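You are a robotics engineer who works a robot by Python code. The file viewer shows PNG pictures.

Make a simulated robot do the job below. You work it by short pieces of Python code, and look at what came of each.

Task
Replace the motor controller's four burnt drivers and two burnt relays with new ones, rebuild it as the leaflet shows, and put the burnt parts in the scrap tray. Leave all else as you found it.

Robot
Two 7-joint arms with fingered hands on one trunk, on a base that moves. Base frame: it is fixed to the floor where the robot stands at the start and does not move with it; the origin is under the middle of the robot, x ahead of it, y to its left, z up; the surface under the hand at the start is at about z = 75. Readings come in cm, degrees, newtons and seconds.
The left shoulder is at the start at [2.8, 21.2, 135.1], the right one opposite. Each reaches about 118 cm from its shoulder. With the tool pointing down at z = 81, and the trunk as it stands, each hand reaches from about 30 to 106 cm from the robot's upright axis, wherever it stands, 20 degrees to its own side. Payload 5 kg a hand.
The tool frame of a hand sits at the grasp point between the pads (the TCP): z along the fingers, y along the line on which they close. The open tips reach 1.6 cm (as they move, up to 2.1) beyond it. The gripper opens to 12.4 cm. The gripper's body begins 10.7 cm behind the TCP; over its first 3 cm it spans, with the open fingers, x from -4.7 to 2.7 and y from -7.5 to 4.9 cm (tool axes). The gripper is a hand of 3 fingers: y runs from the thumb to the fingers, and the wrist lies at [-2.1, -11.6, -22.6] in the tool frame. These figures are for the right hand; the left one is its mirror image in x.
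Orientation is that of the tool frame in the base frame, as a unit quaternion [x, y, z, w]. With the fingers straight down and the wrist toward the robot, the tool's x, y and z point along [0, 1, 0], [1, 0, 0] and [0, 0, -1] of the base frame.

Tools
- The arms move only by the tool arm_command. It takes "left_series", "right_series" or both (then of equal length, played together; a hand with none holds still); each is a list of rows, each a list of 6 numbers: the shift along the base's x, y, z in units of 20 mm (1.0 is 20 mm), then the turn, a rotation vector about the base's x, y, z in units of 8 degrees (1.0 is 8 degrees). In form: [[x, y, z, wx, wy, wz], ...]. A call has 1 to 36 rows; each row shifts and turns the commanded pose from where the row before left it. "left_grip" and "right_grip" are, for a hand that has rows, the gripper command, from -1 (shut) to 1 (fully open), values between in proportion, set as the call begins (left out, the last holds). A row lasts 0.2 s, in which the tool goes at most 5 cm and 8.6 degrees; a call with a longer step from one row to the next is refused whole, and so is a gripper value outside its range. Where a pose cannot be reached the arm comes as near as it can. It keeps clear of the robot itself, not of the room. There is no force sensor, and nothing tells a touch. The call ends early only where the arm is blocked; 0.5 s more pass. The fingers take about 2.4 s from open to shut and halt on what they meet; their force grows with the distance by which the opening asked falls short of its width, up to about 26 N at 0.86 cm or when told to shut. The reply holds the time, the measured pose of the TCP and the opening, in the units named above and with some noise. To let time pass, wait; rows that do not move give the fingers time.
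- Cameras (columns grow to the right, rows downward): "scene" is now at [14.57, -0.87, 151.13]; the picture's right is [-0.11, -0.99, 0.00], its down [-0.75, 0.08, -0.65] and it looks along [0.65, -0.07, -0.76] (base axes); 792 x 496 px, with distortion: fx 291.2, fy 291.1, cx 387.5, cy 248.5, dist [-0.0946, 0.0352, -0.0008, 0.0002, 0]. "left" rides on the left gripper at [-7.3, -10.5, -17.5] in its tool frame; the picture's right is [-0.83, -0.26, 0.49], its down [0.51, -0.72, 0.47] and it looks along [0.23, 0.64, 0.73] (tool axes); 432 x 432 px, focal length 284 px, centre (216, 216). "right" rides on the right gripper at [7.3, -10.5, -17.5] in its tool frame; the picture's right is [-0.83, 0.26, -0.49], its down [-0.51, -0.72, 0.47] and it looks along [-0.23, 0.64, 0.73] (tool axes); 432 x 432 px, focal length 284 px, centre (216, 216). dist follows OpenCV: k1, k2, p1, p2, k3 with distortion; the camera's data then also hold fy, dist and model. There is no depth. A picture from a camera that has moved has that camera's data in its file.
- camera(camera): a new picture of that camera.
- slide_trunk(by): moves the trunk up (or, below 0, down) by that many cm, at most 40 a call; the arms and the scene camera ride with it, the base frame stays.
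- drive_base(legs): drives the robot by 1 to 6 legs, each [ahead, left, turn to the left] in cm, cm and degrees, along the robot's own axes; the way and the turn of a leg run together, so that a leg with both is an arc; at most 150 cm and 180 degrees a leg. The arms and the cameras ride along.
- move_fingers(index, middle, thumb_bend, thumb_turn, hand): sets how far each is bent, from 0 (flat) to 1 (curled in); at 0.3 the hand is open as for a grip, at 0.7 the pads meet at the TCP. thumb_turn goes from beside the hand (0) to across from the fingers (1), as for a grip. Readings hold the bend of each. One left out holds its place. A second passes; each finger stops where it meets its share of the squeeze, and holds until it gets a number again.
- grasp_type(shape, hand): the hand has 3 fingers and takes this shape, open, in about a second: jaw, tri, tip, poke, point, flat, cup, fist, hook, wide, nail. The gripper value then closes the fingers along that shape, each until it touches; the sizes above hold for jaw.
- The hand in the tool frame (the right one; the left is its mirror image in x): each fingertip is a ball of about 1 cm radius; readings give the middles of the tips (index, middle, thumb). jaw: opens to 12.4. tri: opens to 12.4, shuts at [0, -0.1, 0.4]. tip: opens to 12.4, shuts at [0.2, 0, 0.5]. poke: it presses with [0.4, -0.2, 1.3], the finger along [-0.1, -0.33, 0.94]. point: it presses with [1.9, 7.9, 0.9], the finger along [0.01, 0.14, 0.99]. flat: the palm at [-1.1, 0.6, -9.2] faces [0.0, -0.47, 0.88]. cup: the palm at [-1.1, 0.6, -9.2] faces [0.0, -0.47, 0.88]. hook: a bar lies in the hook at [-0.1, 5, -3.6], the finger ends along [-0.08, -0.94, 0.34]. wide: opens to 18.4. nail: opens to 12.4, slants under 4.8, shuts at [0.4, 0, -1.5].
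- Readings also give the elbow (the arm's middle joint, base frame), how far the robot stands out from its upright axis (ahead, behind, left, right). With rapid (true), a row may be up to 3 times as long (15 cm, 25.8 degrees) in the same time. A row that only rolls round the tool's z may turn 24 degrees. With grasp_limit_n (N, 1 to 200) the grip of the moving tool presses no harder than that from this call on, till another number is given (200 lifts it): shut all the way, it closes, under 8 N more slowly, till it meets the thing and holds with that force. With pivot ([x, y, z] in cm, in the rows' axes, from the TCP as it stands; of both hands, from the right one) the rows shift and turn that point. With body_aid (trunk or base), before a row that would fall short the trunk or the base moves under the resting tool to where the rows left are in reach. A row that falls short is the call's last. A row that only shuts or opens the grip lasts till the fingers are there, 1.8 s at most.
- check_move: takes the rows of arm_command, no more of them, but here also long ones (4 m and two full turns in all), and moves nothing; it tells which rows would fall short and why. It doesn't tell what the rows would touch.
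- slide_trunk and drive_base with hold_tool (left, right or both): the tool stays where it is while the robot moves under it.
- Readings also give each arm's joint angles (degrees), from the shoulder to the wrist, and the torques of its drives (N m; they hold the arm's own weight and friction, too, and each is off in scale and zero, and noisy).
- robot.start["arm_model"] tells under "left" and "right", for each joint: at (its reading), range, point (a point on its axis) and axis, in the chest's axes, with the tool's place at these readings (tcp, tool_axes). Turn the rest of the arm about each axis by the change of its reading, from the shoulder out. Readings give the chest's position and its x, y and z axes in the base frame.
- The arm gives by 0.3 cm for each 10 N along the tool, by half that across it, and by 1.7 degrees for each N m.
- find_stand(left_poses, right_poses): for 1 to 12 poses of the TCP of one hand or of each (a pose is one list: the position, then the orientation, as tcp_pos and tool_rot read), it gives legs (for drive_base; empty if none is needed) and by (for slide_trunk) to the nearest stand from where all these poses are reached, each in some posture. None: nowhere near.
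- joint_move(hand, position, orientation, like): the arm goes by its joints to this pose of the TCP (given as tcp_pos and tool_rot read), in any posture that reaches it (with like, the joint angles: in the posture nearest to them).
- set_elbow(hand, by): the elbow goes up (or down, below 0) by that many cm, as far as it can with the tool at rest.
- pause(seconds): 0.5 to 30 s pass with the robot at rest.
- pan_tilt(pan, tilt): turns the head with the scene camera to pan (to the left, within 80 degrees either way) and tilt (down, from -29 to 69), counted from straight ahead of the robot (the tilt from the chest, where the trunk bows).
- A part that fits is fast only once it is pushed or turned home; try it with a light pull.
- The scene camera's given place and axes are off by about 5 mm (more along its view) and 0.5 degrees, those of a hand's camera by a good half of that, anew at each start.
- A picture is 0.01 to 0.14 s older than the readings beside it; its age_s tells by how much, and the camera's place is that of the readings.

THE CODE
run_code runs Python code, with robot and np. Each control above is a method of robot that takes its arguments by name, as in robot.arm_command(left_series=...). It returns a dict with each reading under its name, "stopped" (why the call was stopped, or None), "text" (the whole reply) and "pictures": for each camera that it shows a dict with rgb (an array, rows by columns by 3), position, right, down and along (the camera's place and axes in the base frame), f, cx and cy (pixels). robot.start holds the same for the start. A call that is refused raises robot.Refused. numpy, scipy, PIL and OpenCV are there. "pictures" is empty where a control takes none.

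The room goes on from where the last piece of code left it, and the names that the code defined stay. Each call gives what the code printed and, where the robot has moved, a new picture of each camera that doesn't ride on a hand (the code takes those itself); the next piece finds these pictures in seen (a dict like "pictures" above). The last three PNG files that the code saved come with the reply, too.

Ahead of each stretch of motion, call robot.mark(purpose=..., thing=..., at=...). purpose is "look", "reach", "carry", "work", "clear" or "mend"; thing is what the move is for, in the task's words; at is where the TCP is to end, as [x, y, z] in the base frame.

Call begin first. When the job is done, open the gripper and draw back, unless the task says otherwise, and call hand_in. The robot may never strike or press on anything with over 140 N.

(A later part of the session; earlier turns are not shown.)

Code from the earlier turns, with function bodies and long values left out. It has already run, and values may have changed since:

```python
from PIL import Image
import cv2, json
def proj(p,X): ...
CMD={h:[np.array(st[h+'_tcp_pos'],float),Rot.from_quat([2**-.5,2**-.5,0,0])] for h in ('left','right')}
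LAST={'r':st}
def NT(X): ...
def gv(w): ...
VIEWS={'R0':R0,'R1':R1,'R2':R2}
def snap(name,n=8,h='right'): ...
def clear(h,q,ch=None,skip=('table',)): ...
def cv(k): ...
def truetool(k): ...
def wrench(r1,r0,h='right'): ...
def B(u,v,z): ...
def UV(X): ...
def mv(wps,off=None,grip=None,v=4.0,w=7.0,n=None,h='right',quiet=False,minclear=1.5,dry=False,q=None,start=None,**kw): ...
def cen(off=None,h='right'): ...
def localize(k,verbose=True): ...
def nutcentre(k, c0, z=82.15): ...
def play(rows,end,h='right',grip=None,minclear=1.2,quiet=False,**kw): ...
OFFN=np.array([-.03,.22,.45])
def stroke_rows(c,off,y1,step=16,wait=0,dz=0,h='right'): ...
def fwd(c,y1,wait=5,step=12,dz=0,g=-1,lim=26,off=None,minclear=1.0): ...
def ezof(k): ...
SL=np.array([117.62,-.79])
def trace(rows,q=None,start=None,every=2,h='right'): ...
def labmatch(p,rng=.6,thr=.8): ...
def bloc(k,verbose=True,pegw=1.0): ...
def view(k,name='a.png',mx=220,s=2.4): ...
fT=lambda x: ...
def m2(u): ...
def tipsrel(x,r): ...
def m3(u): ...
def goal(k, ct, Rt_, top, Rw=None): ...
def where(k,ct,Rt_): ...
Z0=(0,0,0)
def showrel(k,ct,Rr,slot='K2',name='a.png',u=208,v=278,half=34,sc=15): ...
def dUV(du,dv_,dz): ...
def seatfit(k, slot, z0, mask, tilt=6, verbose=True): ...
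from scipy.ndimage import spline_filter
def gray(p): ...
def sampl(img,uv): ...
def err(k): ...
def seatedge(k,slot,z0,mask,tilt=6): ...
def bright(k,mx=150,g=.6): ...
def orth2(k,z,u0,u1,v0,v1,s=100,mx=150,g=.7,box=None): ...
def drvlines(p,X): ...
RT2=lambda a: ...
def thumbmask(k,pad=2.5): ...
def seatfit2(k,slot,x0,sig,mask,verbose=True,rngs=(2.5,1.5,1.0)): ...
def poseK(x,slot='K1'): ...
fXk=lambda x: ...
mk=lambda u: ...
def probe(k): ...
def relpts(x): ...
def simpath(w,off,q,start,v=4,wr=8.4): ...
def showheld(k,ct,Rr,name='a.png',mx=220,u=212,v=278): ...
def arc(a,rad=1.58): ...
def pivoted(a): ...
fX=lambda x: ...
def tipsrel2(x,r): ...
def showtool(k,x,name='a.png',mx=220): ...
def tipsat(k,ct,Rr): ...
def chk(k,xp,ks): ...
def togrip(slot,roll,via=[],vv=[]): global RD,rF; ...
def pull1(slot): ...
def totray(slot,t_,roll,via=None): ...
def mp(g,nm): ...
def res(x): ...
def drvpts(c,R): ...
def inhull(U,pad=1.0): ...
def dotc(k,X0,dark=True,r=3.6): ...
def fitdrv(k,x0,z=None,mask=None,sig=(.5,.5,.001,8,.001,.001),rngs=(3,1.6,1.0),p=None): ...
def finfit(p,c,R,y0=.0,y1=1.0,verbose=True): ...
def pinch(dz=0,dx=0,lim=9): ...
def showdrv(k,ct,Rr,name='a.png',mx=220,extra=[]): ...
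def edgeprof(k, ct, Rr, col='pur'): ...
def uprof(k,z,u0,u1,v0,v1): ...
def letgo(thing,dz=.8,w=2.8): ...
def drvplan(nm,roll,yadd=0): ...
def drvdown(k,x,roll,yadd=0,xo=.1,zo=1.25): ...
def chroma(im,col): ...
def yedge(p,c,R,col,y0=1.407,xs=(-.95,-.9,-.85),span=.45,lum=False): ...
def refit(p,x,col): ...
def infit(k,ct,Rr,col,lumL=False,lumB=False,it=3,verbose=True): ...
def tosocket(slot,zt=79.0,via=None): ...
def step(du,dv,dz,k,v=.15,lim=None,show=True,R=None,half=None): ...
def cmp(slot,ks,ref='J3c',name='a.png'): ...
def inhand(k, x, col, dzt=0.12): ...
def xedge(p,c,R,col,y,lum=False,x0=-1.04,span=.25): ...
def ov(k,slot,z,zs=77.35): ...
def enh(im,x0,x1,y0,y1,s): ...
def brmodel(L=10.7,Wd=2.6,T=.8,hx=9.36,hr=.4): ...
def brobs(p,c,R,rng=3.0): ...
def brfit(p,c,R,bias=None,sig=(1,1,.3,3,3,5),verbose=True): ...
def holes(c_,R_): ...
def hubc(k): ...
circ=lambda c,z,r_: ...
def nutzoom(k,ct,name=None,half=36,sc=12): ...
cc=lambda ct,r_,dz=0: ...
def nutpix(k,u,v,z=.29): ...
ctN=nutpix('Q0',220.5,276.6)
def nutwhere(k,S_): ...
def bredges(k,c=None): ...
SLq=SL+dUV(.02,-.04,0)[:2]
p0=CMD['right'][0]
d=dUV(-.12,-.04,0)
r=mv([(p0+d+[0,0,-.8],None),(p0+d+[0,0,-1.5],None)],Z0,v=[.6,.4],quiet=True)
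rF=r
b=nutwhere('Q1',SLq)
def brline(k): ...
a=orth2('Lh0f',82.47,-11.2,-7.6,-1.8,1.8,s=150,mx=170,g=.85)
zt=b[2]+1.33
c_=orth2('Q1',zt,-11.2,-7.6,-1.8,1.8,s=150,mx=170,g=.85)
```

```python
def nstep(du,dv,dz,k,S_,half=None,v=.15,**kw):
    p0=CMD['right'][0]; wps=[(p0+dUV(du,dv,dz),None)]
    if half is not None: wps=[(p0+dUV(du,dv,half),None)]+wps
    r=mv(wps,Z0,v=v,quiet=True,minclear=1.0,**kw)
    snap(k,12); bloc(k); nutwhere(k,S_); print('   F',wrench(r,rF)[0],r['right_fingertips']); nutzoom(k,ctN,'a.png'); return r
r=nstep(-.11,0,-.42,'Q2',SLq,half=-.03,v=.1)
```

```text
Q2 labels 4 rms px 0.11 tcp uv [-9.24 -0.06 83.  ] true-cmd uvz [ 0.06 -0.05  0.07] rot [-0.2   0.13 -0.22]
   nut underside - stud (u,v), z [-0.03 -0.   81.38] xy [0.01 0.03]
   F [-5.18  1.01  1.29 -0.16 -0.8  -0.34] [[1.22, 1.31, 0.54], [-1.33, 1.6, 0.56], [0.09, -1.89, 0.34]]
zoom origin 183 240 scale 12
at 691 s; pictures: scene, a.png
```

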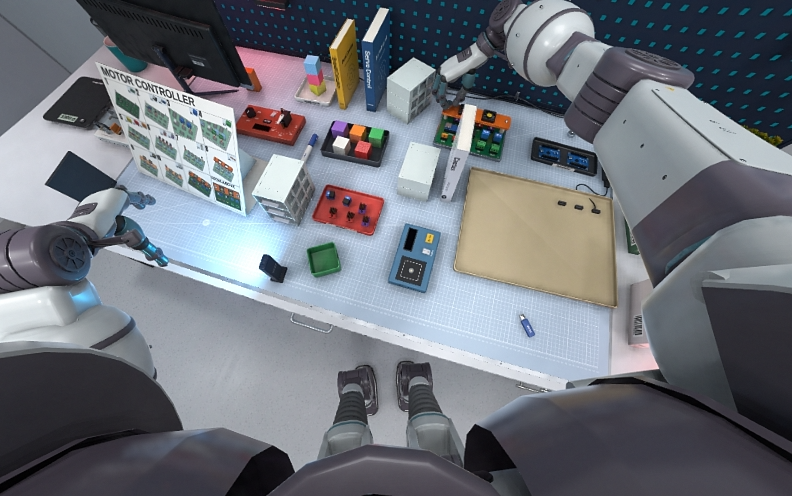

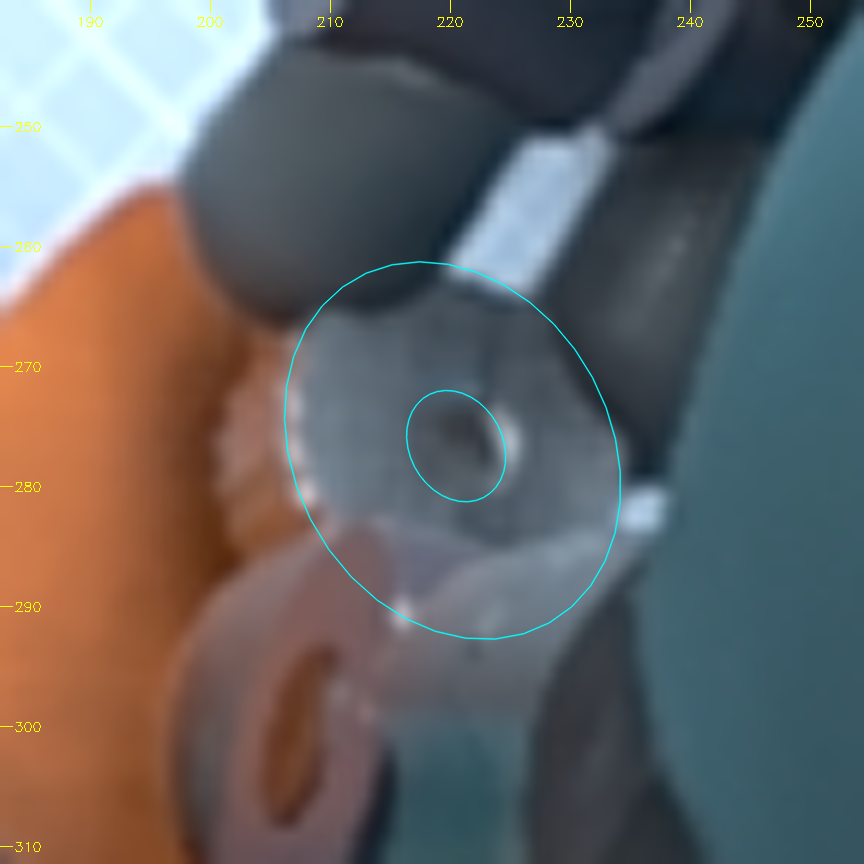

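```python
r=nstep(0,0,-.4,'Q3',SLq,v=.12)
```

```text
Q3 labels 4 rms px 0.1 tcp uv [-9.2  -0.01 82.77] true-cmd uvz [0.1  0.01 0.24] rot [ 0.06  0.05 -0.22]
   nut underside - stud (u,v), z [ 0.01  0.05 81.15] xy [ 0.04 -0.02]
   F [-3.94  1.34 -1.74 -0.32 -0.7  -0.33] [[1.18, 1.21, 0.39], [-1.29, 1.6, 0.43], [0.09, -1.89, 0.34]]
zoom origin 183 240 scale 12
at 692 s; pictures: scene, a.png
```

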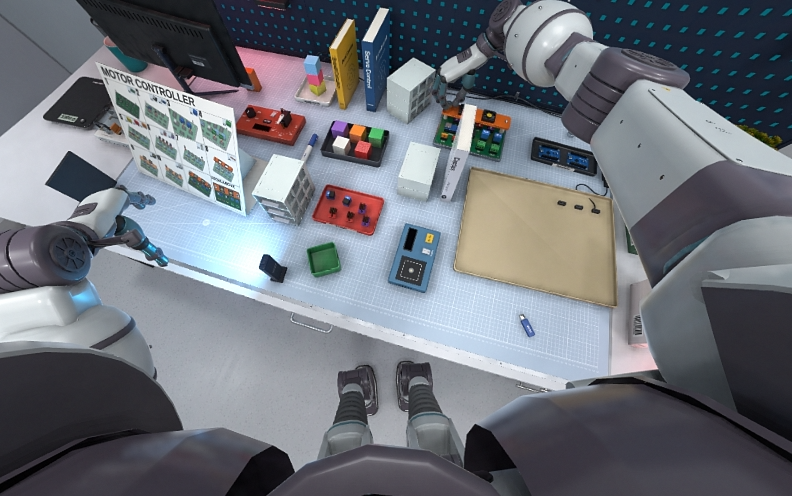

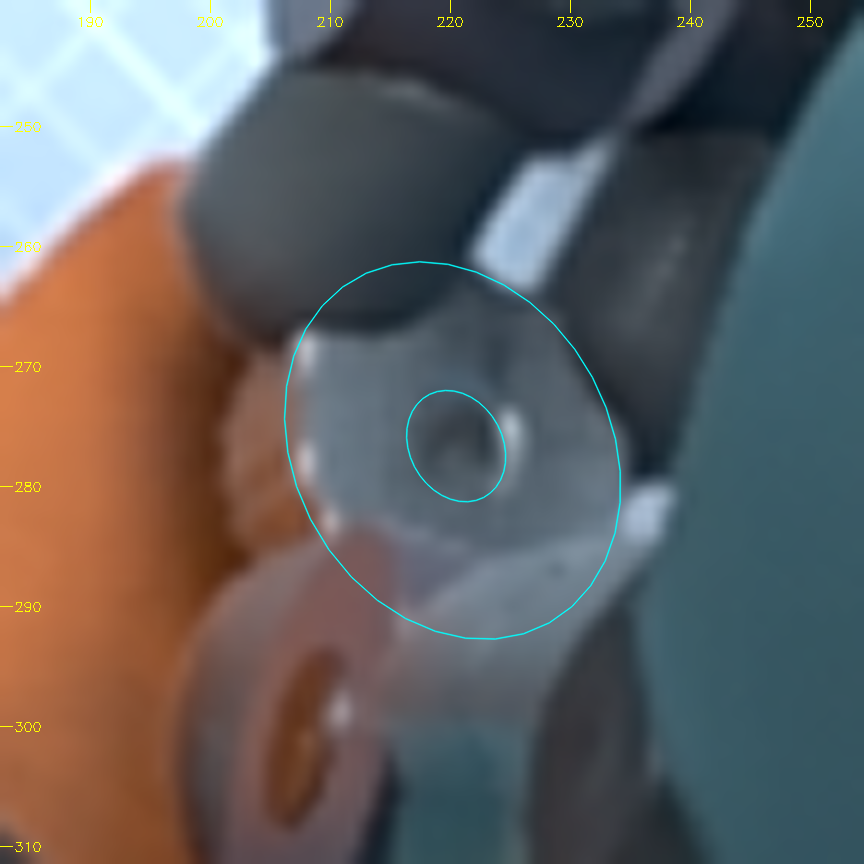

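```python
r=robot.arm_command(right_series=[[0]*6]*3,right_grip=gv(2.9),grasp_limit_n=26); LAST['r']=r; print(r['right_grip_width'],r['right_fingertips'])
snap('Q4',12); bloc('Q4')
def nutz(k,S_,zs=(82.15,82.3,82.45,82.6),name='a.png'):
    u,v,_=UV(np.r_[S_,0]); ims=[]
    for z in zs:
        im=orth2(k,z,u-1.8,u+1.8,v-1.8,v+1.8,s=110,mx=170,g=.85)
        for rr in (.36,1.22): cv2.circle(im,(198,198),int(rr*110),(0,255,255),1)
        cv2.putText(im,str(z),(300,16),0,.55,(255,255,0),1); ims.append(im[:396,:396])
    im=np.hstack(ims)
    if name: Image.fromarray(im).save(name)
    return im
nutz('Q4',SLq); nutzoom('Q4',ctN,'b.png')
```

```text
3.14 [[1.22, 2.43, 0.57], [-1.18, 2.54, 0.45], [0.01, -2.56, 0.33]]
Q4 labels 4 rms px 0.11 tcp uv [-9.23 -0.04 82.63] true-cmd uvz [ 0.07 -0.03  0.1 ] rot [-0.21  0.07 -0.2 ]
zoom origin 183 240 scale 12
at 693 s; pictures: scene, a.png, b.png
```

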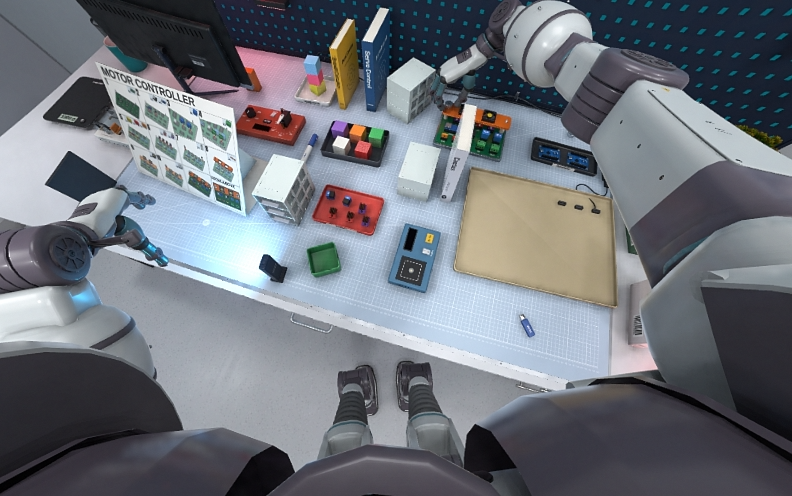

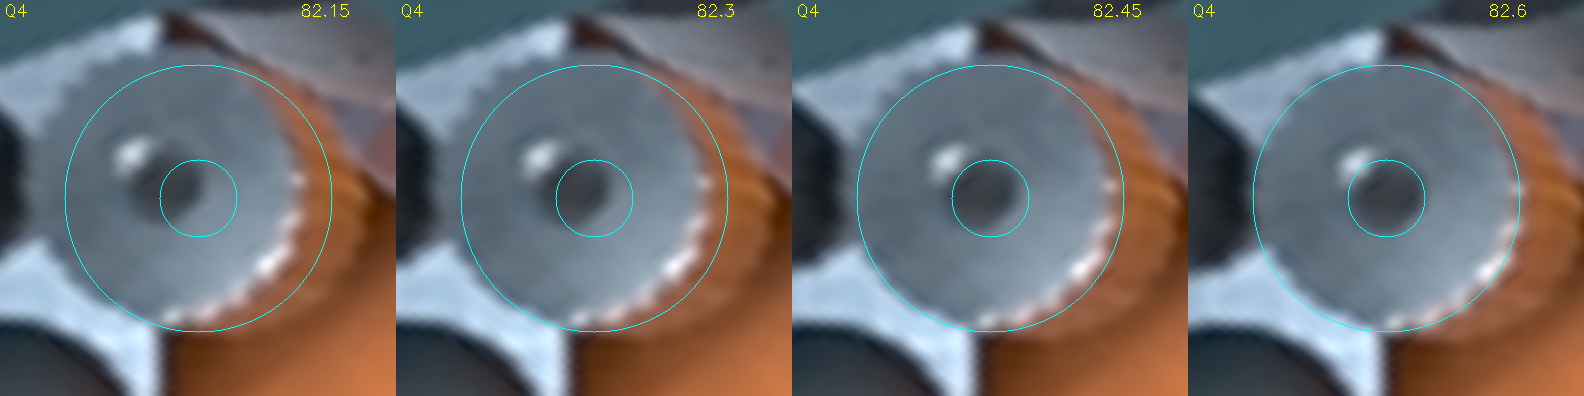

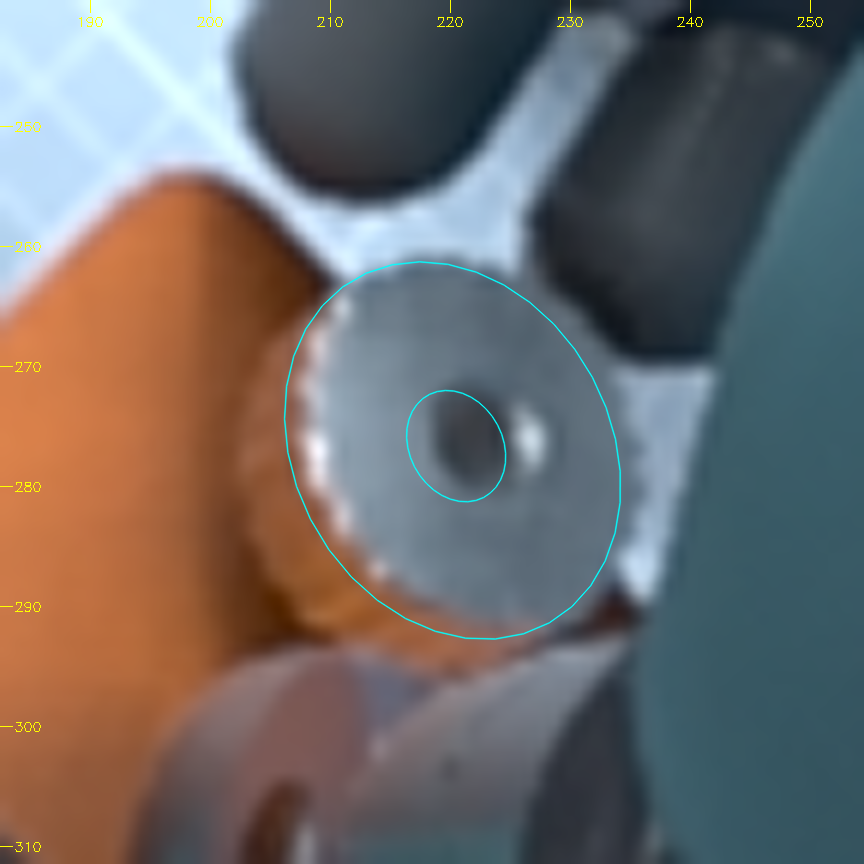

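```python
c=cen(OFFN); print(c)
robot.mark(purpose='work',thing='screw the left nut down',at=CMD['right'][0].round(1).tolist())
cL=np.array([117.57,-.78,c[2]])
r=fwd(cL,-60,wait=5,step=12,dz=-.2)
snap('Q5',10); bloc('Q5'); print(wrench(r,rF)[0])
nutz('Q5',SL)
```

```text
[117.62230518  -0.6224826   82.08      ]
fwd t 698.3 err [0.19 0.01 0.24] w 1.4 [[1.31, 1.47, 0.5], [-1.27, 1.65, 0.46], [0.15, -1.75, 0.29]] elbow 116.71
Q5 labels 7 rms px 0.12 tcp uv [-9.53 -0.14 82.51] true-cmd uvz [-0.02  0.06  0.18] rot [ 0.13 -0.21 -0.03]
[-9.28  0.52 -0.9  -1.91 -2.35  0.43]
at 698 s; pictures: scene, a.png
```

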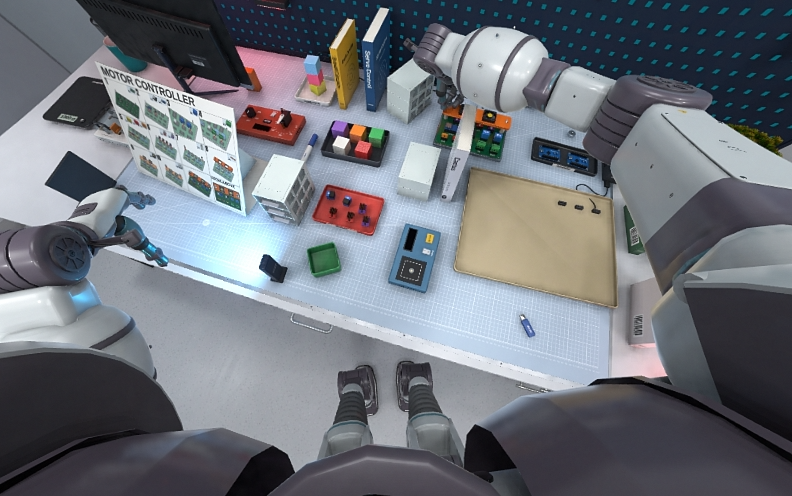

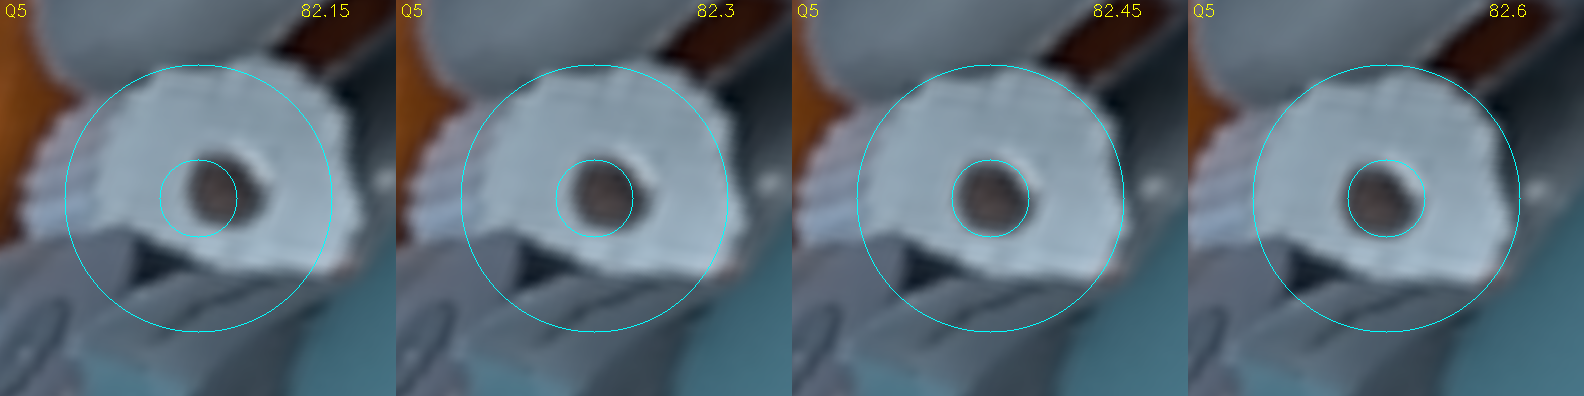

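```python
def ret(c,y0,w=2.45,bump=.2,wait=2,step=16,minclear=1.0):
    rows,e=stroke_rows(c,OFFN,y0,step,wait); rows[wait,2]+=bump/4; rows[wait+1,2]+=bump/4; rows[-1,2]-=bump/2
    r=play(rows,e,minclear=minclear,quiet=True,grip=gv(w),rapid=True,grasp_limit_n=26)
    print('back t',r['t'],'err',(np.array(r['right_tcp_pos'])-e[0]).round(2),'w',r['right_grip_width'],r['right_fingertips'][2],'elbow',r['right_elbow'][2]); return r
def nuttop(k,S_):
    # height of the nut's top from the hole's dark disc and the rim, the nut being on the stud's axis
    p=cv(k); c=nutcentre(k,S_,82.3); o=p['position']; d=np.r_[c,82.3]-o; t=((S_-o[:2])@d[:2])/(d[:2]@d[:2]); X=o+t*d
    return round(float(X[2]),2),round(float(np.linalg.norm(X[:2]-S_)),2)
cL[2]=82.1
r=ret(cL,88)
snap('Q6',12); bloc('Q6'); print(nuttop('Q4',SLq),nuttop('Q5',SL),nuttop('Q6',SLq))
Image.fromarray(np.vstack([nutz('Q4',SLq,name=None),nutz('Q6',SLq,name=None)])).save('a.png')
```

```text
back t 702.4 err [-0.17  0.08 -0.03] w 2.59 [0.06, -2.33, 0.38] elbow 118.24
Q6 labels 4 rms px 0.1 tcp uv [-9.19 -0.11 82.64] true-cmd uvz [-0.05 -0.11  0.09] rot [0.57 0.03 0.01]
(82.69, 0.08) (82.5, 0.01) (82.66, 0.11)
at 702 s; pictures: scene, a.png
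```

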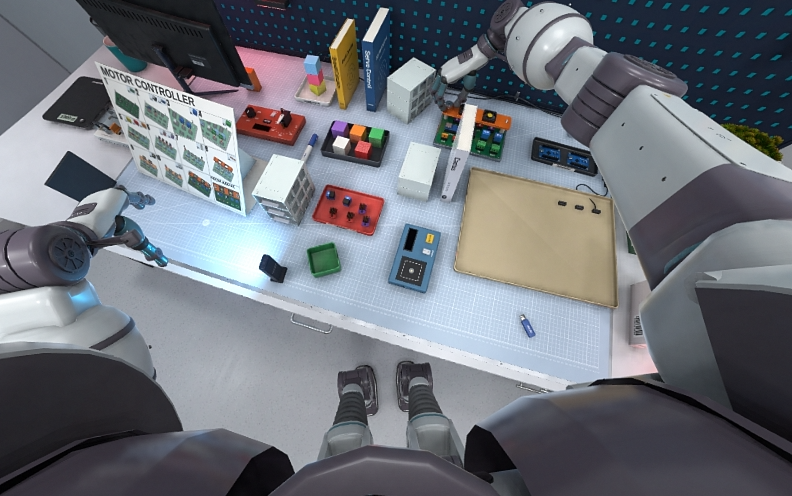

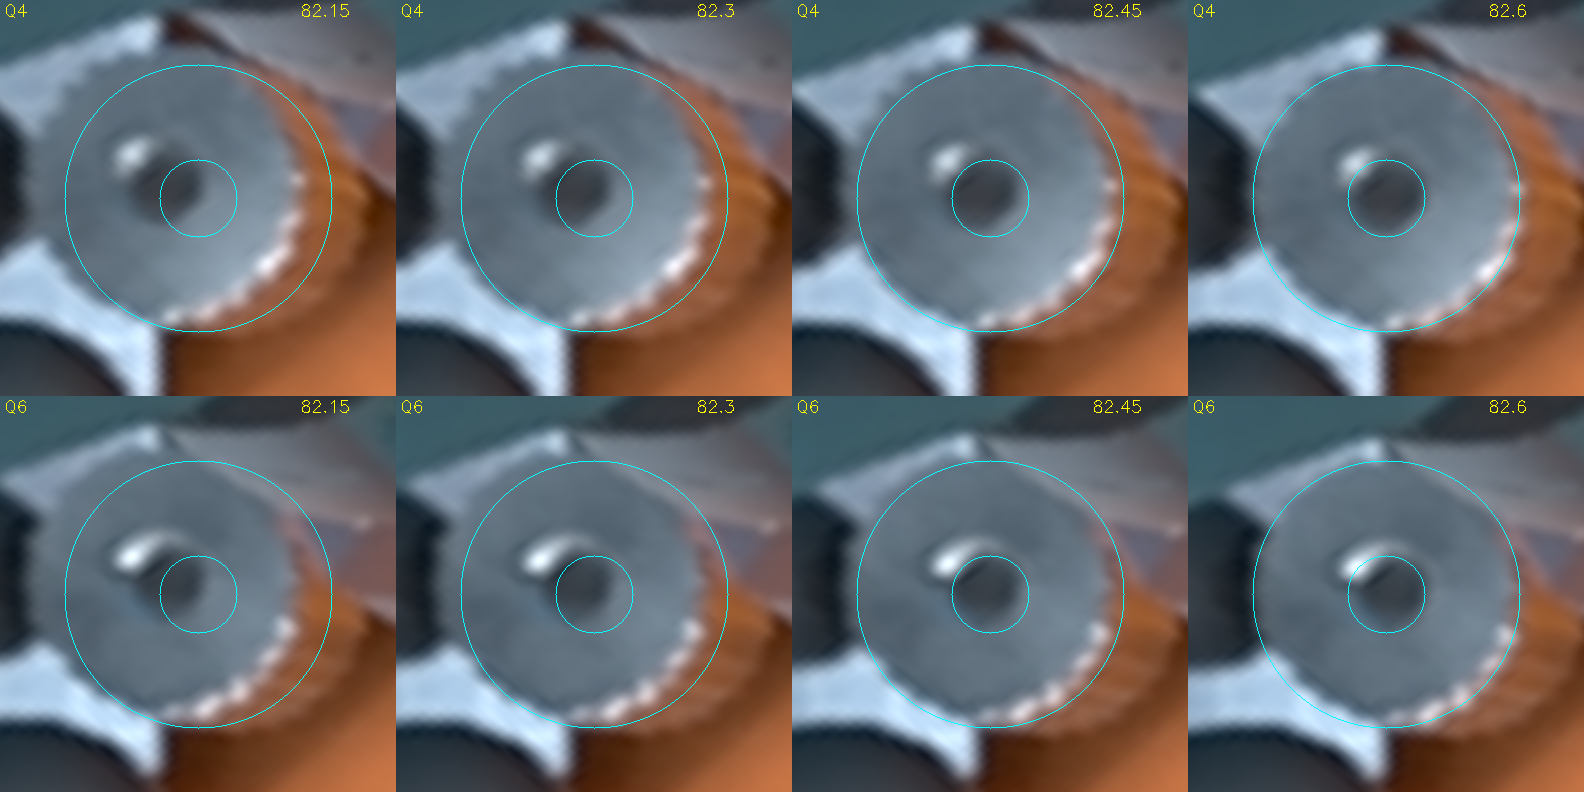

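```python
NS=[0]
def strokeL(n,z,y1=-66,y0=88,dz=-.15,tag='QL',last_back=True,S_=None,c0=None):
    S_=SL if S_ is None else S_; c=(cL if c0 is None else c0).copy(); c[2]=z
    for i in range(n):
        NS[0]+=1; k='%s%d'%(tag,NS[0])
        r=fwd(c,y1,wait=4,step=13,dz=dz); snap(k+'f',8); bloc(k+'f',False); pt,Rt=truetool(k+'f')
        print('  ',k,'f top',nuttop(k+'f',S_),'yaw lag',round(np.degrees((Rt*CMD['right'][1].inv()).as_rotvec())[2],2),'ez',round(ezof(k+'f'),2),'tq7',r['right_joint torques'][6])
        if i<n-1 or last_back:
            r=ret(c,y0); snap(k+'b',8); bloc(k+'b',False); print('  ',k,'b top',nuttop(k+'b',S_))
    return k
k=strokeL(2,82.1)
Image.fromarray(np.vstack([nutz('Q6',SLq,name=None),nutz(k+'b',SLq,name=None),nutz(k+'f',SL,name=None)])).save('a.png')
```

```text
fwd t 707.0 err [0.14 0.18 0.06] w 1.6 [[1.29, 1.49, 0.4], [-1.35, 1.82, 0.4], [0.05, -1.64, 0.29]] elbow 111.89
   QL1 f top (82.48, 0.03) yaw lag -0.21 ez 0.08 tq7 -0.02
back t 711.1 err [-0.03  0.14 -0.1 ] w 2.49 [0.1, -2.2, 0.17] elbow 117.32
   QL1 b top (82.6, 0.06)
fwd t 715.6 err [0.11 0.14 0.09] w 1.19 [[1.4, 1.35, 0.51], [-1.2, 1.89, 0.42], [0.12, -1.63, 0.38]] elbow 109.85
   QL2 f top (82.43, 0.02) yaw lag -0.26 ez 0.06 tq7 0.03
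back t 719.6 err [-0.04 -0.03 -0.08] w 2.72 [-0.02, -2.28, 0.32] elbow 116.66
   QL2 b top (82.54, 0.05)
at 720 s; pictures: scene, a.png
```

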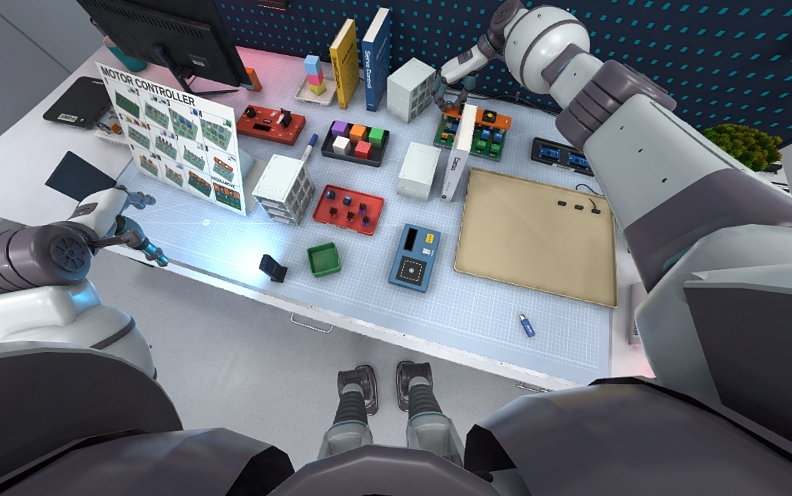

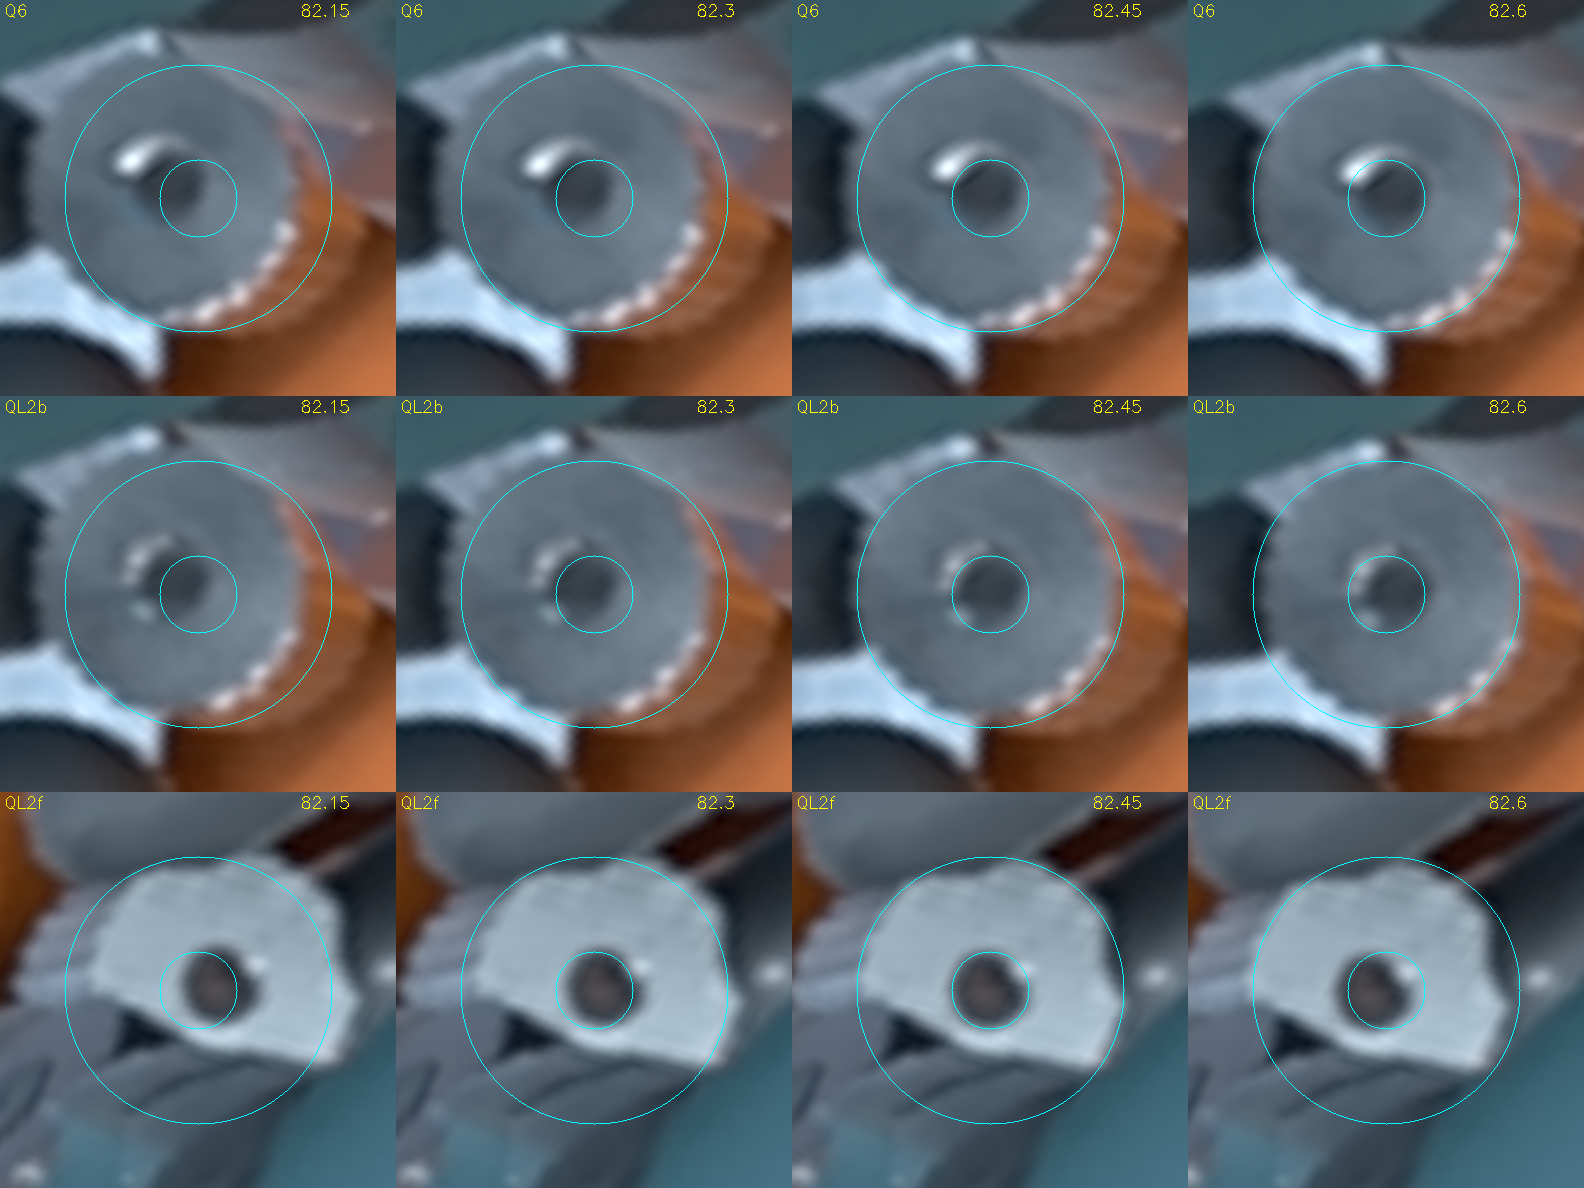

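```python
for k in ('Q5','Q6','QL1f','QL1b','QL2f','QL2b','Lh0b','Lg3b','Lh0f'):
    r_=VIEWS[k]['r']; q=np.array(r_['right_joint angles']); print(k,q.round(),clear('right',q),NT(r_['right_elbow']))
c=cL.copy(); rows,e=stroke_rows(c,OFFN,-66,13,0,-.15); q=trace(rows,every=1)
```

```text
Q5 [ 77.  30. -82.  68.  34. -84. 105.] (2.8, 'cab2', 19) [ 74.8  14.2 116.7]
Q6 [ 80.  26. -73.  30. 113. -74. -96.] (2.1, 'cab2', 18) [ 75.5  18.3 118.2]
QL1f [ 70.  27. -68.  66.  25. -90. 103.] (2.2, 'cab2', 19) [ 72.5  15.9 111.9]
QL1b [ 78.  25. -68.  30. 108. -75. -95.] (2.0, 'cab2', 18) [ 75.2  18.1 117.3]
QL2f [ 67.  25. -60.  66.  19. -92. 100.] (2.0, 'book', 6) [ 71.3  16.3 109.8]
QL2b [ 77.  25. -64.  30. 104. -76. -95.] (2.1, 'cab2', 18) [ 74.9  18.4 116.7]
Lh0b [ 64.  23. -54.  65.  14. -94.  97.] (1.6, 'book', 6) [ 70.4  17.2 108.4]
Lg3b [ 67.  33. -65.  74.  24. -78.  84.] (2.8, 'book', 5) [ 71.6  10.3 111.1]
Lh0f [ 77.  24. -60.  30. 100. -78. -94.] (1.9, 'cab2', 18) [ 74.6  18.9 116.4]
0 [109.1  43.7  82.5] 82 q [ 76  28 -64  36 104 -72 -87] elbow [ 74.5  16.  116.2] (1.9, 'cab2', 18) 0.0
1 [109.   43.7  82.5] 69 q [ 73  33 -65  47 102 -62 -70] elbow [ 73.6  11.4 115.3] (1.8, 'cab2', 18) 0.0
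2 [109.   43.7  82.5] 56 q [ 72  37 -66  56  97 -53 -53] elbow [ 72.8   8.  115.1] (1.7, 'cab2', 21) 0.0
3 [109.   43.7  82.5] 43 q [ 71  40 -70  63  88 -45 -32] elbow [ 72.3   5.6 115.6] (1.7, 'cab2', 21) 0.0
4 [108.9  43.7  82.5] 30 q [ 72  42 -73  68  75 -40  -8] elbow [ 72.1   4.1 116.3] (1.5, 'book', 14) 0.0
5 [108.9  43.8  82.5] 17 q [ 72  43 -75  72  60 -41  17] elbow [ 71.9   3.6 116.3] (1.9, 'book', 14) 0.0
6 [108.9  43.8  82.5] 5 q [ 71  42 -73  75  46 -47  38] elbow [ 71.6   3.8 115.4] (2.8, 'cab2', 21) 0.0
7 [108.9  43.9  82.5] -8 q [ 69  41 -72  77  36 -54  55] elbow [ 71.5   4.9 114.4] (2.2, 'book', 0) 0.0
8 [108.9  43.9  82.4] -21 q [ 69  38 -70  77  30 -63  68] elbow [ 71.5   6.5 113.5] (2.2, 'book', 0) 0.0
9 [108.9  44.   82.4] -34 q [ 68  35 -69  75  26 -72  79] elbow [ 71.7   8.7 112.6] (3.3, 'book', 3) 0.0
10 [108.9  44.   82.4] -47 q [ 68  32 -68  72  24 -80  88] elbow [ 71.9  11.3 112. ] (2.7, 'book', 5) 0.0
11 [108.9  44.   82.4] -60 q [ 69  29 -66  68  23 -88  97] elbow [ 72.1  14.3 111.5] (2.5, 'book', 5) 0.0
12 [108.9  44.1  82.4] -66 q [ 69  27 -65  66  23 -91 101] elbow [ 72.1  15.9 111.4] (2.4, 'cab2', 19) 0.0
at 720 s; pictures: none, as the robot has not moved
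```

```python
def strokes(n,top,S_,c0,y1,y0,tag,stop=82.21,zmin=81.93):
    for i in range(n):
        NS[0]+=1; k='%s%d'%(tag,NS[0]); c=c0.copy(); c[2]=max(zmin,top-.36)
        r=fwd(c,y1,wait=4,step=13,dz=-.04); snap(k+'f',8); bloc(k+'f',False); pt,Rt=truetool(k+'f')
        t_,off=nuttop(k+'f',S_); lag=np.degrees((Rt*CMD['right'][1].inv()).as_rotvec())[2]; cl=clear('right',np.array(r['right_joint angles']))
        print('  ',k,'f top',t_,off,'lag',round(lag,2),'ez',round(ezof(k+'f'),2),'tq7',r['right_joint torques'][6],cl)
        top=t_ if abs(t_-top)<.15 else top-.035
        if lag>.6 or r['right_fingertips'][2][0]<-.25 or cl[0]<1.2: print('check'); return k,top,False
        c[2]=max(zmin,top-.36); r=ret(c,y0); snap(k+'b',8); bloc(k+'b',False); print('  ',k,'b top',nuttop(k+'b',S_))
        if top<=stop: break
    return k,top,True
k,topL,ok=strokes(6,82.43,SL,cL,-60,88,'QL')
Image.fromarray(np.vstack([nutz(k+'f',SL,name=None)]+([nutz(k+'b',SLq,name=None)] if ok else []))).save('a.png')
```

```text
fwd t 723.8 err [ 0.12  0.21 -0.02] w 1.71 [[1.36, 1.41, 0.37], [-1.24, 1.89, 0.41], [0.12, -1.62, 0.27]] elbow 110.09
   QL3 f top 82.4 0.03 lag 0.03 ez 0.05 tq7 -0.08 (2.2, 'book', 6)
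back t 727.9 err [-0.08  0.19  0.14] w 2.35 [0.11, -2.17, 0.21] elbow 116.73
   QL3 b top (82.45, 0.06)
fwd t 731.8 err [0.19 0.3  0.08] w 1.62 [[1.3, 1.38, 0.39], [-1.31, 1.81, 0.42], [0.04, -1.65, 0.19]] elbow 110.44
   QL4 f top 82.38 0.03 lag -0.25 ez 0.1 tq7 0.13 (2.3, 'book', 6)
back t 735.8 err [-0.13  0.19  0.14] w 2.29 [0.12, -2.05, 0.32] elbow 116.63
   QL4 b top (82.43, 0.08)
fwd t 739.6 err [0.23 0.43 0.02] w 1.41 [[1.34, 1.41, 0.46], [-1.26, 1.89, 0.43], [0.01, -1.57, 0.28]] elbow 110.61
   QL5 f top 82.35 0.03 lag 0.27 ez 0.08 tq7 0.02 (2.3, 'book', 5)
back t 743.6 err [-0.09  0.24  0.24] w 2.26 [0.11, -2.16, 0.35] elbow 116.99
   QL5 b top (82.5, 0.09)
fwd t 748.1 err [0.15 0.21 0.12] w 1.57 [[1.45, 1.44, 0.48], [-1.19, 1.88, 0.35], [0.19, -1.57, 0.4]] elbow 109.45
   QL6 f top 82.3 0.02 lag 0.04 ez 0.19 tq7 0.21 (1.9, 'book', 6)
back t 752.3 err [-0.01  0.22  0.13] w 2.36 [0.07, -2.08, 0.26] elbow 116.53
   QL6 b top (82.39, 0.06)
fwd t 756.1 err [0.26 0.25 0.21] w 1.29 [[1.29, 1.22, 0.49], [-1.43, 1.98, 0.53], [0.18, -1.53, 0.29]] elbow 109.87
   QL7 f top 82.19 0.05 lag 0.32 ez 0.24 tq7 -0.05 (2.2, 'book', 6)
back t 760.1 err [-0.18  0.2   0.15] w 2.45 [0.29, -2.08, 0.25] elbow 116.72
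   QL7 b top (82.29, 0.07)
at 760 s; pictures: scene, a.png
```

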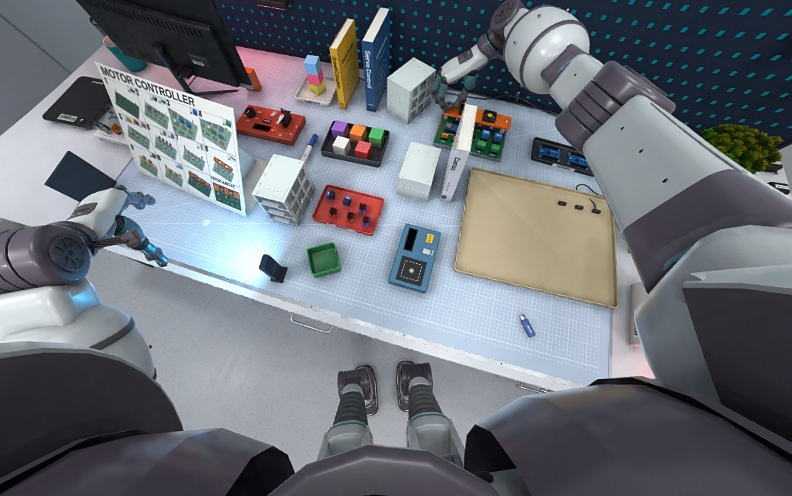

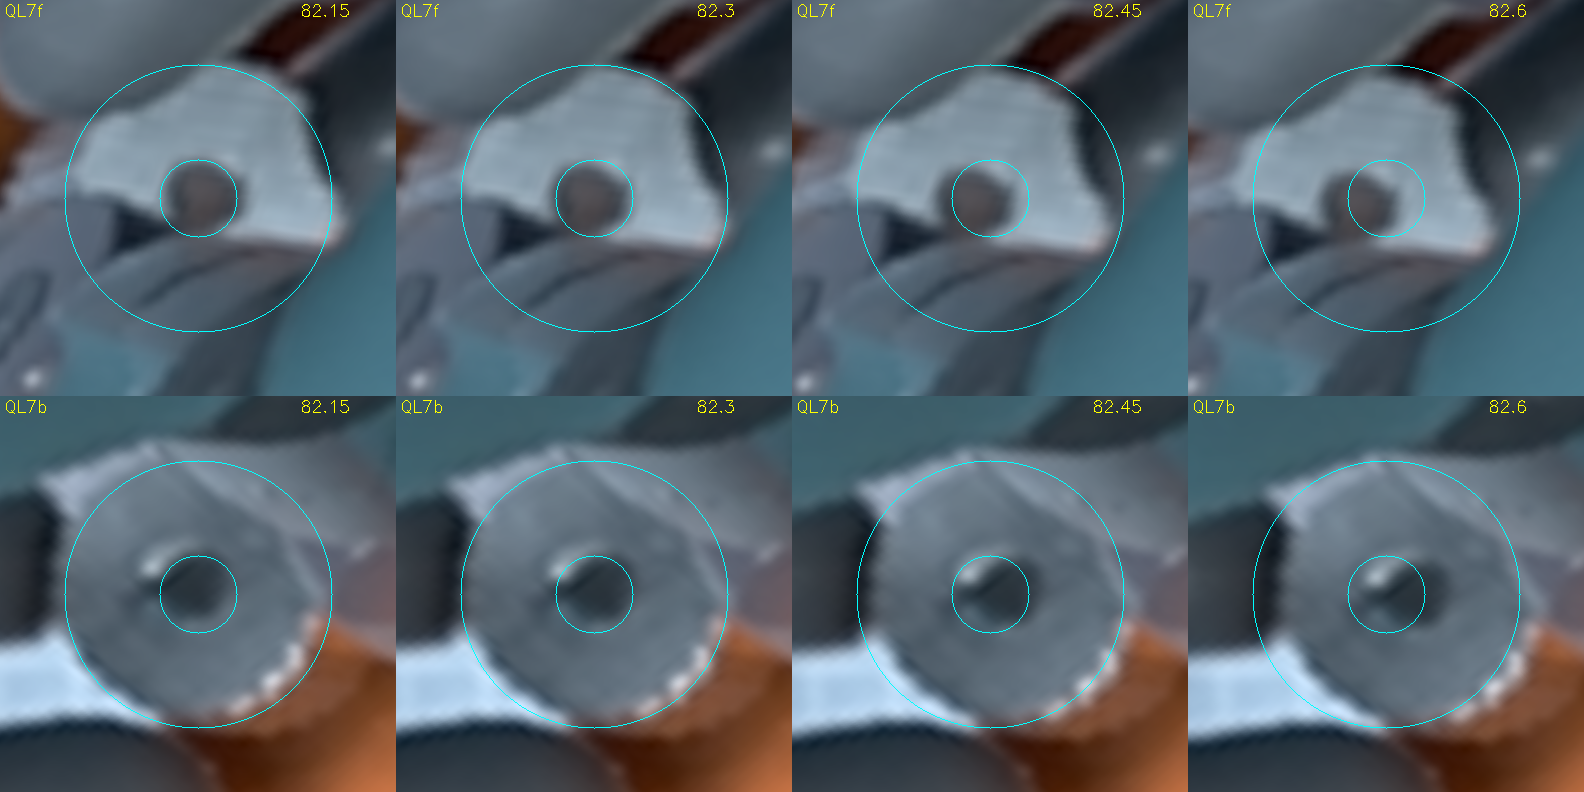

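```python
def shift(k):
    localize(k,False); p1,R1=truetool(k); n=len(VIEWS[k]['pegs']); bloc(k,False,pegw=30); p2,R2=truetool(k)
    pr=np.array(VIEWS[k]['r']['right_tcp_pos'])
    print(k,'pegs',n,'board shift seen at tcp',(p1-p2).round(2),'rot',np.degrees((R1*R2.inv()).as_rotvec()).round(2),'reading-board',(pr-p2).round(2),'labels',len(labmatch(cv(k))))
for k in ('P5','Q5','QL2f','QL3f','QL4f','QL5f','QL6f','QL7f','Q6','QL5b','QL7b'): shift(k)
view('QL7f','a.png'); view('QL7b','b.png')
```

```text
P5 pegs 24 board shift seen at tcp [-0.  0.  0.] rot [ 0.01 -0.01 -0.13] reading-board [-0.01  0.08  0.09] labels 6
Q5 pegs 52 board shift seen at tcp [0.01 0.05 0.01] rot [ 0.04  0.06 -0.07] reading-board [0.13 0.02 0.06] labels 7
QL2f pegs 61 board shift seen at tcp [ 0.01  0.03 -0.02] rot [-0.06  0.06 -0.17] reading-board [ 0.01 -0.   -0.  ] labels 4
QL3f pegs 52 board shift seen at tcp [0.02 0.06 0.03] rot [ 0.07  0.   -0.05] reading-board [ 0.01  0.07 -0.04] labels 7
QL4f pegs 52 board shift seen at tcp [0.02 0.05 0.02] rot [ 0.04  0.02 -0.08] reading-board [ 0.04  0.17 -0.01] labels 7
QL5f pegs 51 board shift seen at tcp [ 0.01  0.04 -0.01] rot [ 0.01  0.04 -0.08] reading-board [ 0.05  0.24 -0.08] labels 7
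QL6f pegs 52 board shift seen at tcp [0.03 0.06 0.04] rot [ 0.11 -0.01 -0.04] reading-board [ 0.06  0.09 -0.03] labels 7
QL7f pegs 52 board shift seen at tcp [0.02 0.05 0.04] rot [ 0.07  0.   -0.06] reading-board [ 0.05 -0.02 -0.01] labels 7
Q6 pegs 5 board shift seen at tcp [-0.09 -0.02 -0.06] rot [-0.05  0.12 -0.1 ] reading-board [-0.08 -0.01 -0.15] labels 4
QL5b pegs 5 board shift seen at tcp [-0.05  0.01 -0.06] rot [-0.02  0.13 -0.2 ] reading-board [-0.01  0.16 -0.05] labels 4
QL7b pegs 5 board shift seen at tcp [ 0.02  0.07 -0.13] rot [-0.03  0.05 -0.3 ] reading-board [-0.01  0.18 -0.13] labels 4
at 760 s; pictures: a.png, b.png
```

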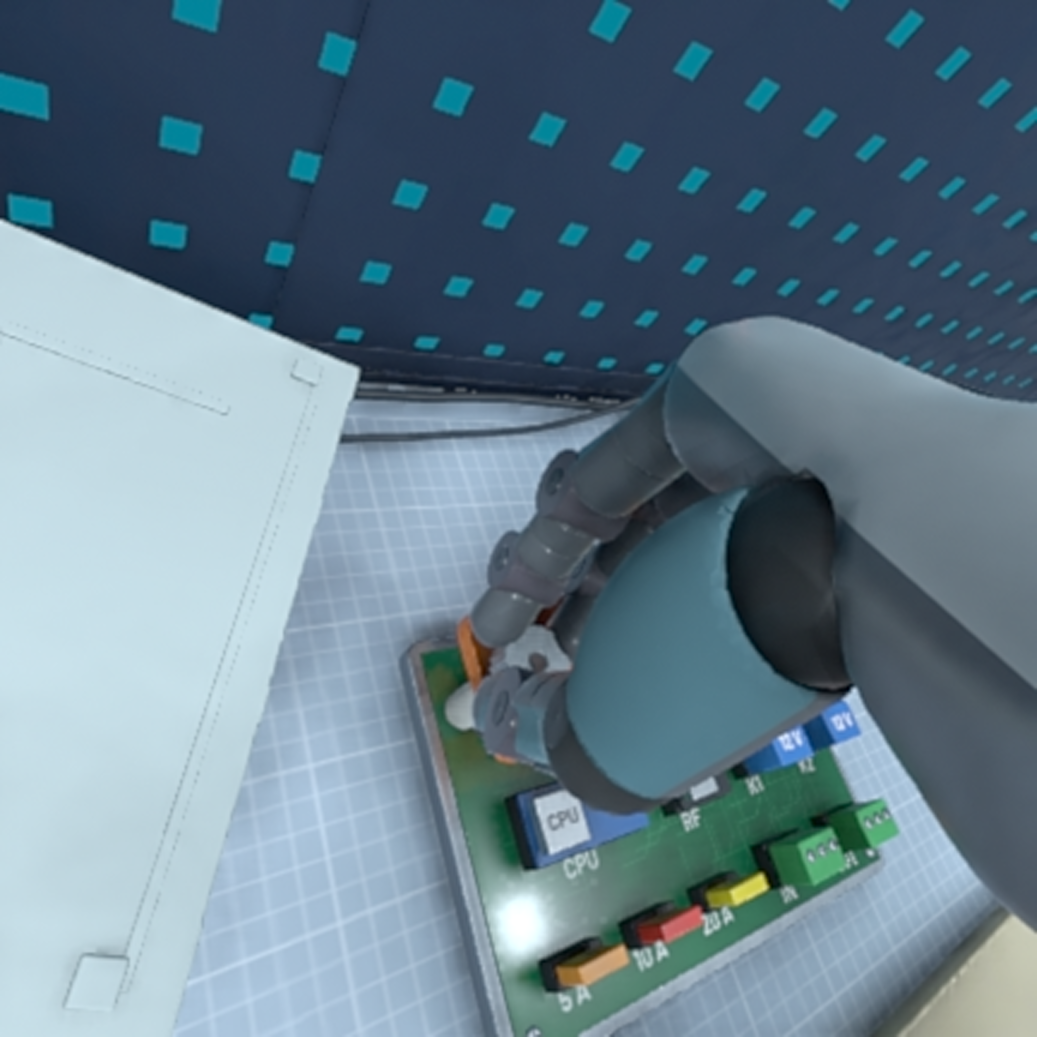

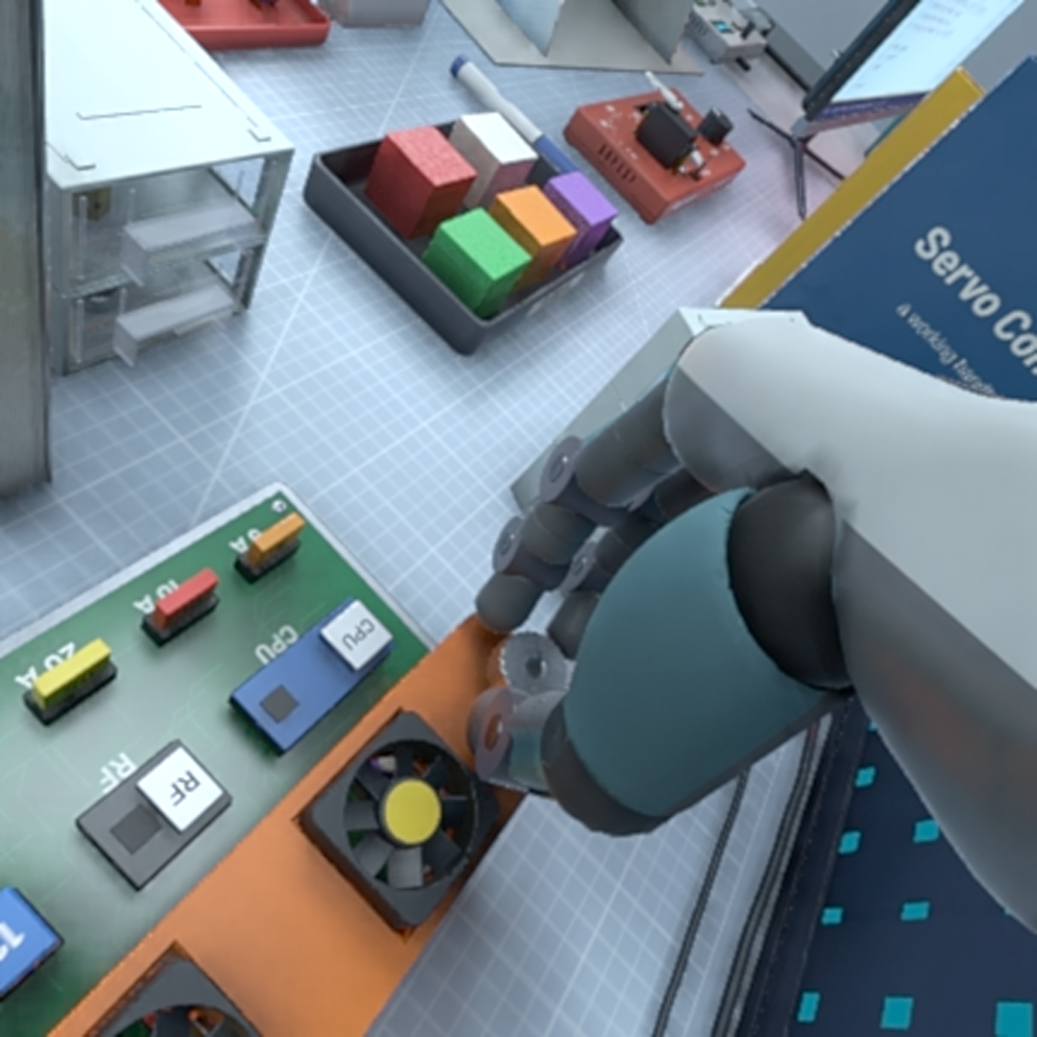

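```python
def close_lower(c):
    p,R=CMD['right']; d=np.array(c)-cen(OFFN)
    r=robot.arm_command(right_series=[[*(d/2),0,0,0]]+[[0]*6]*3,right_grip=-1,grasp_limit_n=26); LAST['r']=r; CMD['right'][0]=p+d; print(r['right_grip_width'],r['right_fingertips']); return r
def part(c,y1,k,S_,wait=0,step=13):
    r=fwd(c,y1,wait=wait,step=step); snap(k,8); bloc(k,False); pt,Rt=truetool(k)
    print('  ',k,'top',nuttop(k,S_),'lag',round(np.degrees((Rt*CMD['right'][1].inv()).as_rotvec())[2],2),'ez',round(ezof(k),2),'tq7',r['right_joint torques'][6],clear('right',np.array(r['right_joint angles']))); return r
c=np.r_[117.6,-.76,81.8]
r=close_lower(c)
r=part(c,-55,'QL8f',SL); shift('QL8f')
nutz('QL8f',SL,zs=(82.1,82.15,82.2,82.3))
```

```text
1.69 [[1.27, 1.4, 0.44], [-1.28, 1.81, 0.33], [0.04, -1.85, 0.32]]
fwd t 764.3 err [0.08 0.22 0.19] w 1.55 [[1.42, 1.32, 0.42], [-1.28, 1.92, 0.39], [-0.07, -1.63, 0.34]] elbow 109.66
   QL8f top (82.25, 0.04) lag 0.08 ez 0.2 tq7 0.18 (1.8, 'book', 5)
QL8f pegs 44 board shift seen at tcp [-0.01  0.02 -0.01] rot [-0.01  0.05 -0.08] reading-board [-0.05  0.03 -0.04] labels 7
at 764 s; pictures: scene, a.png
```

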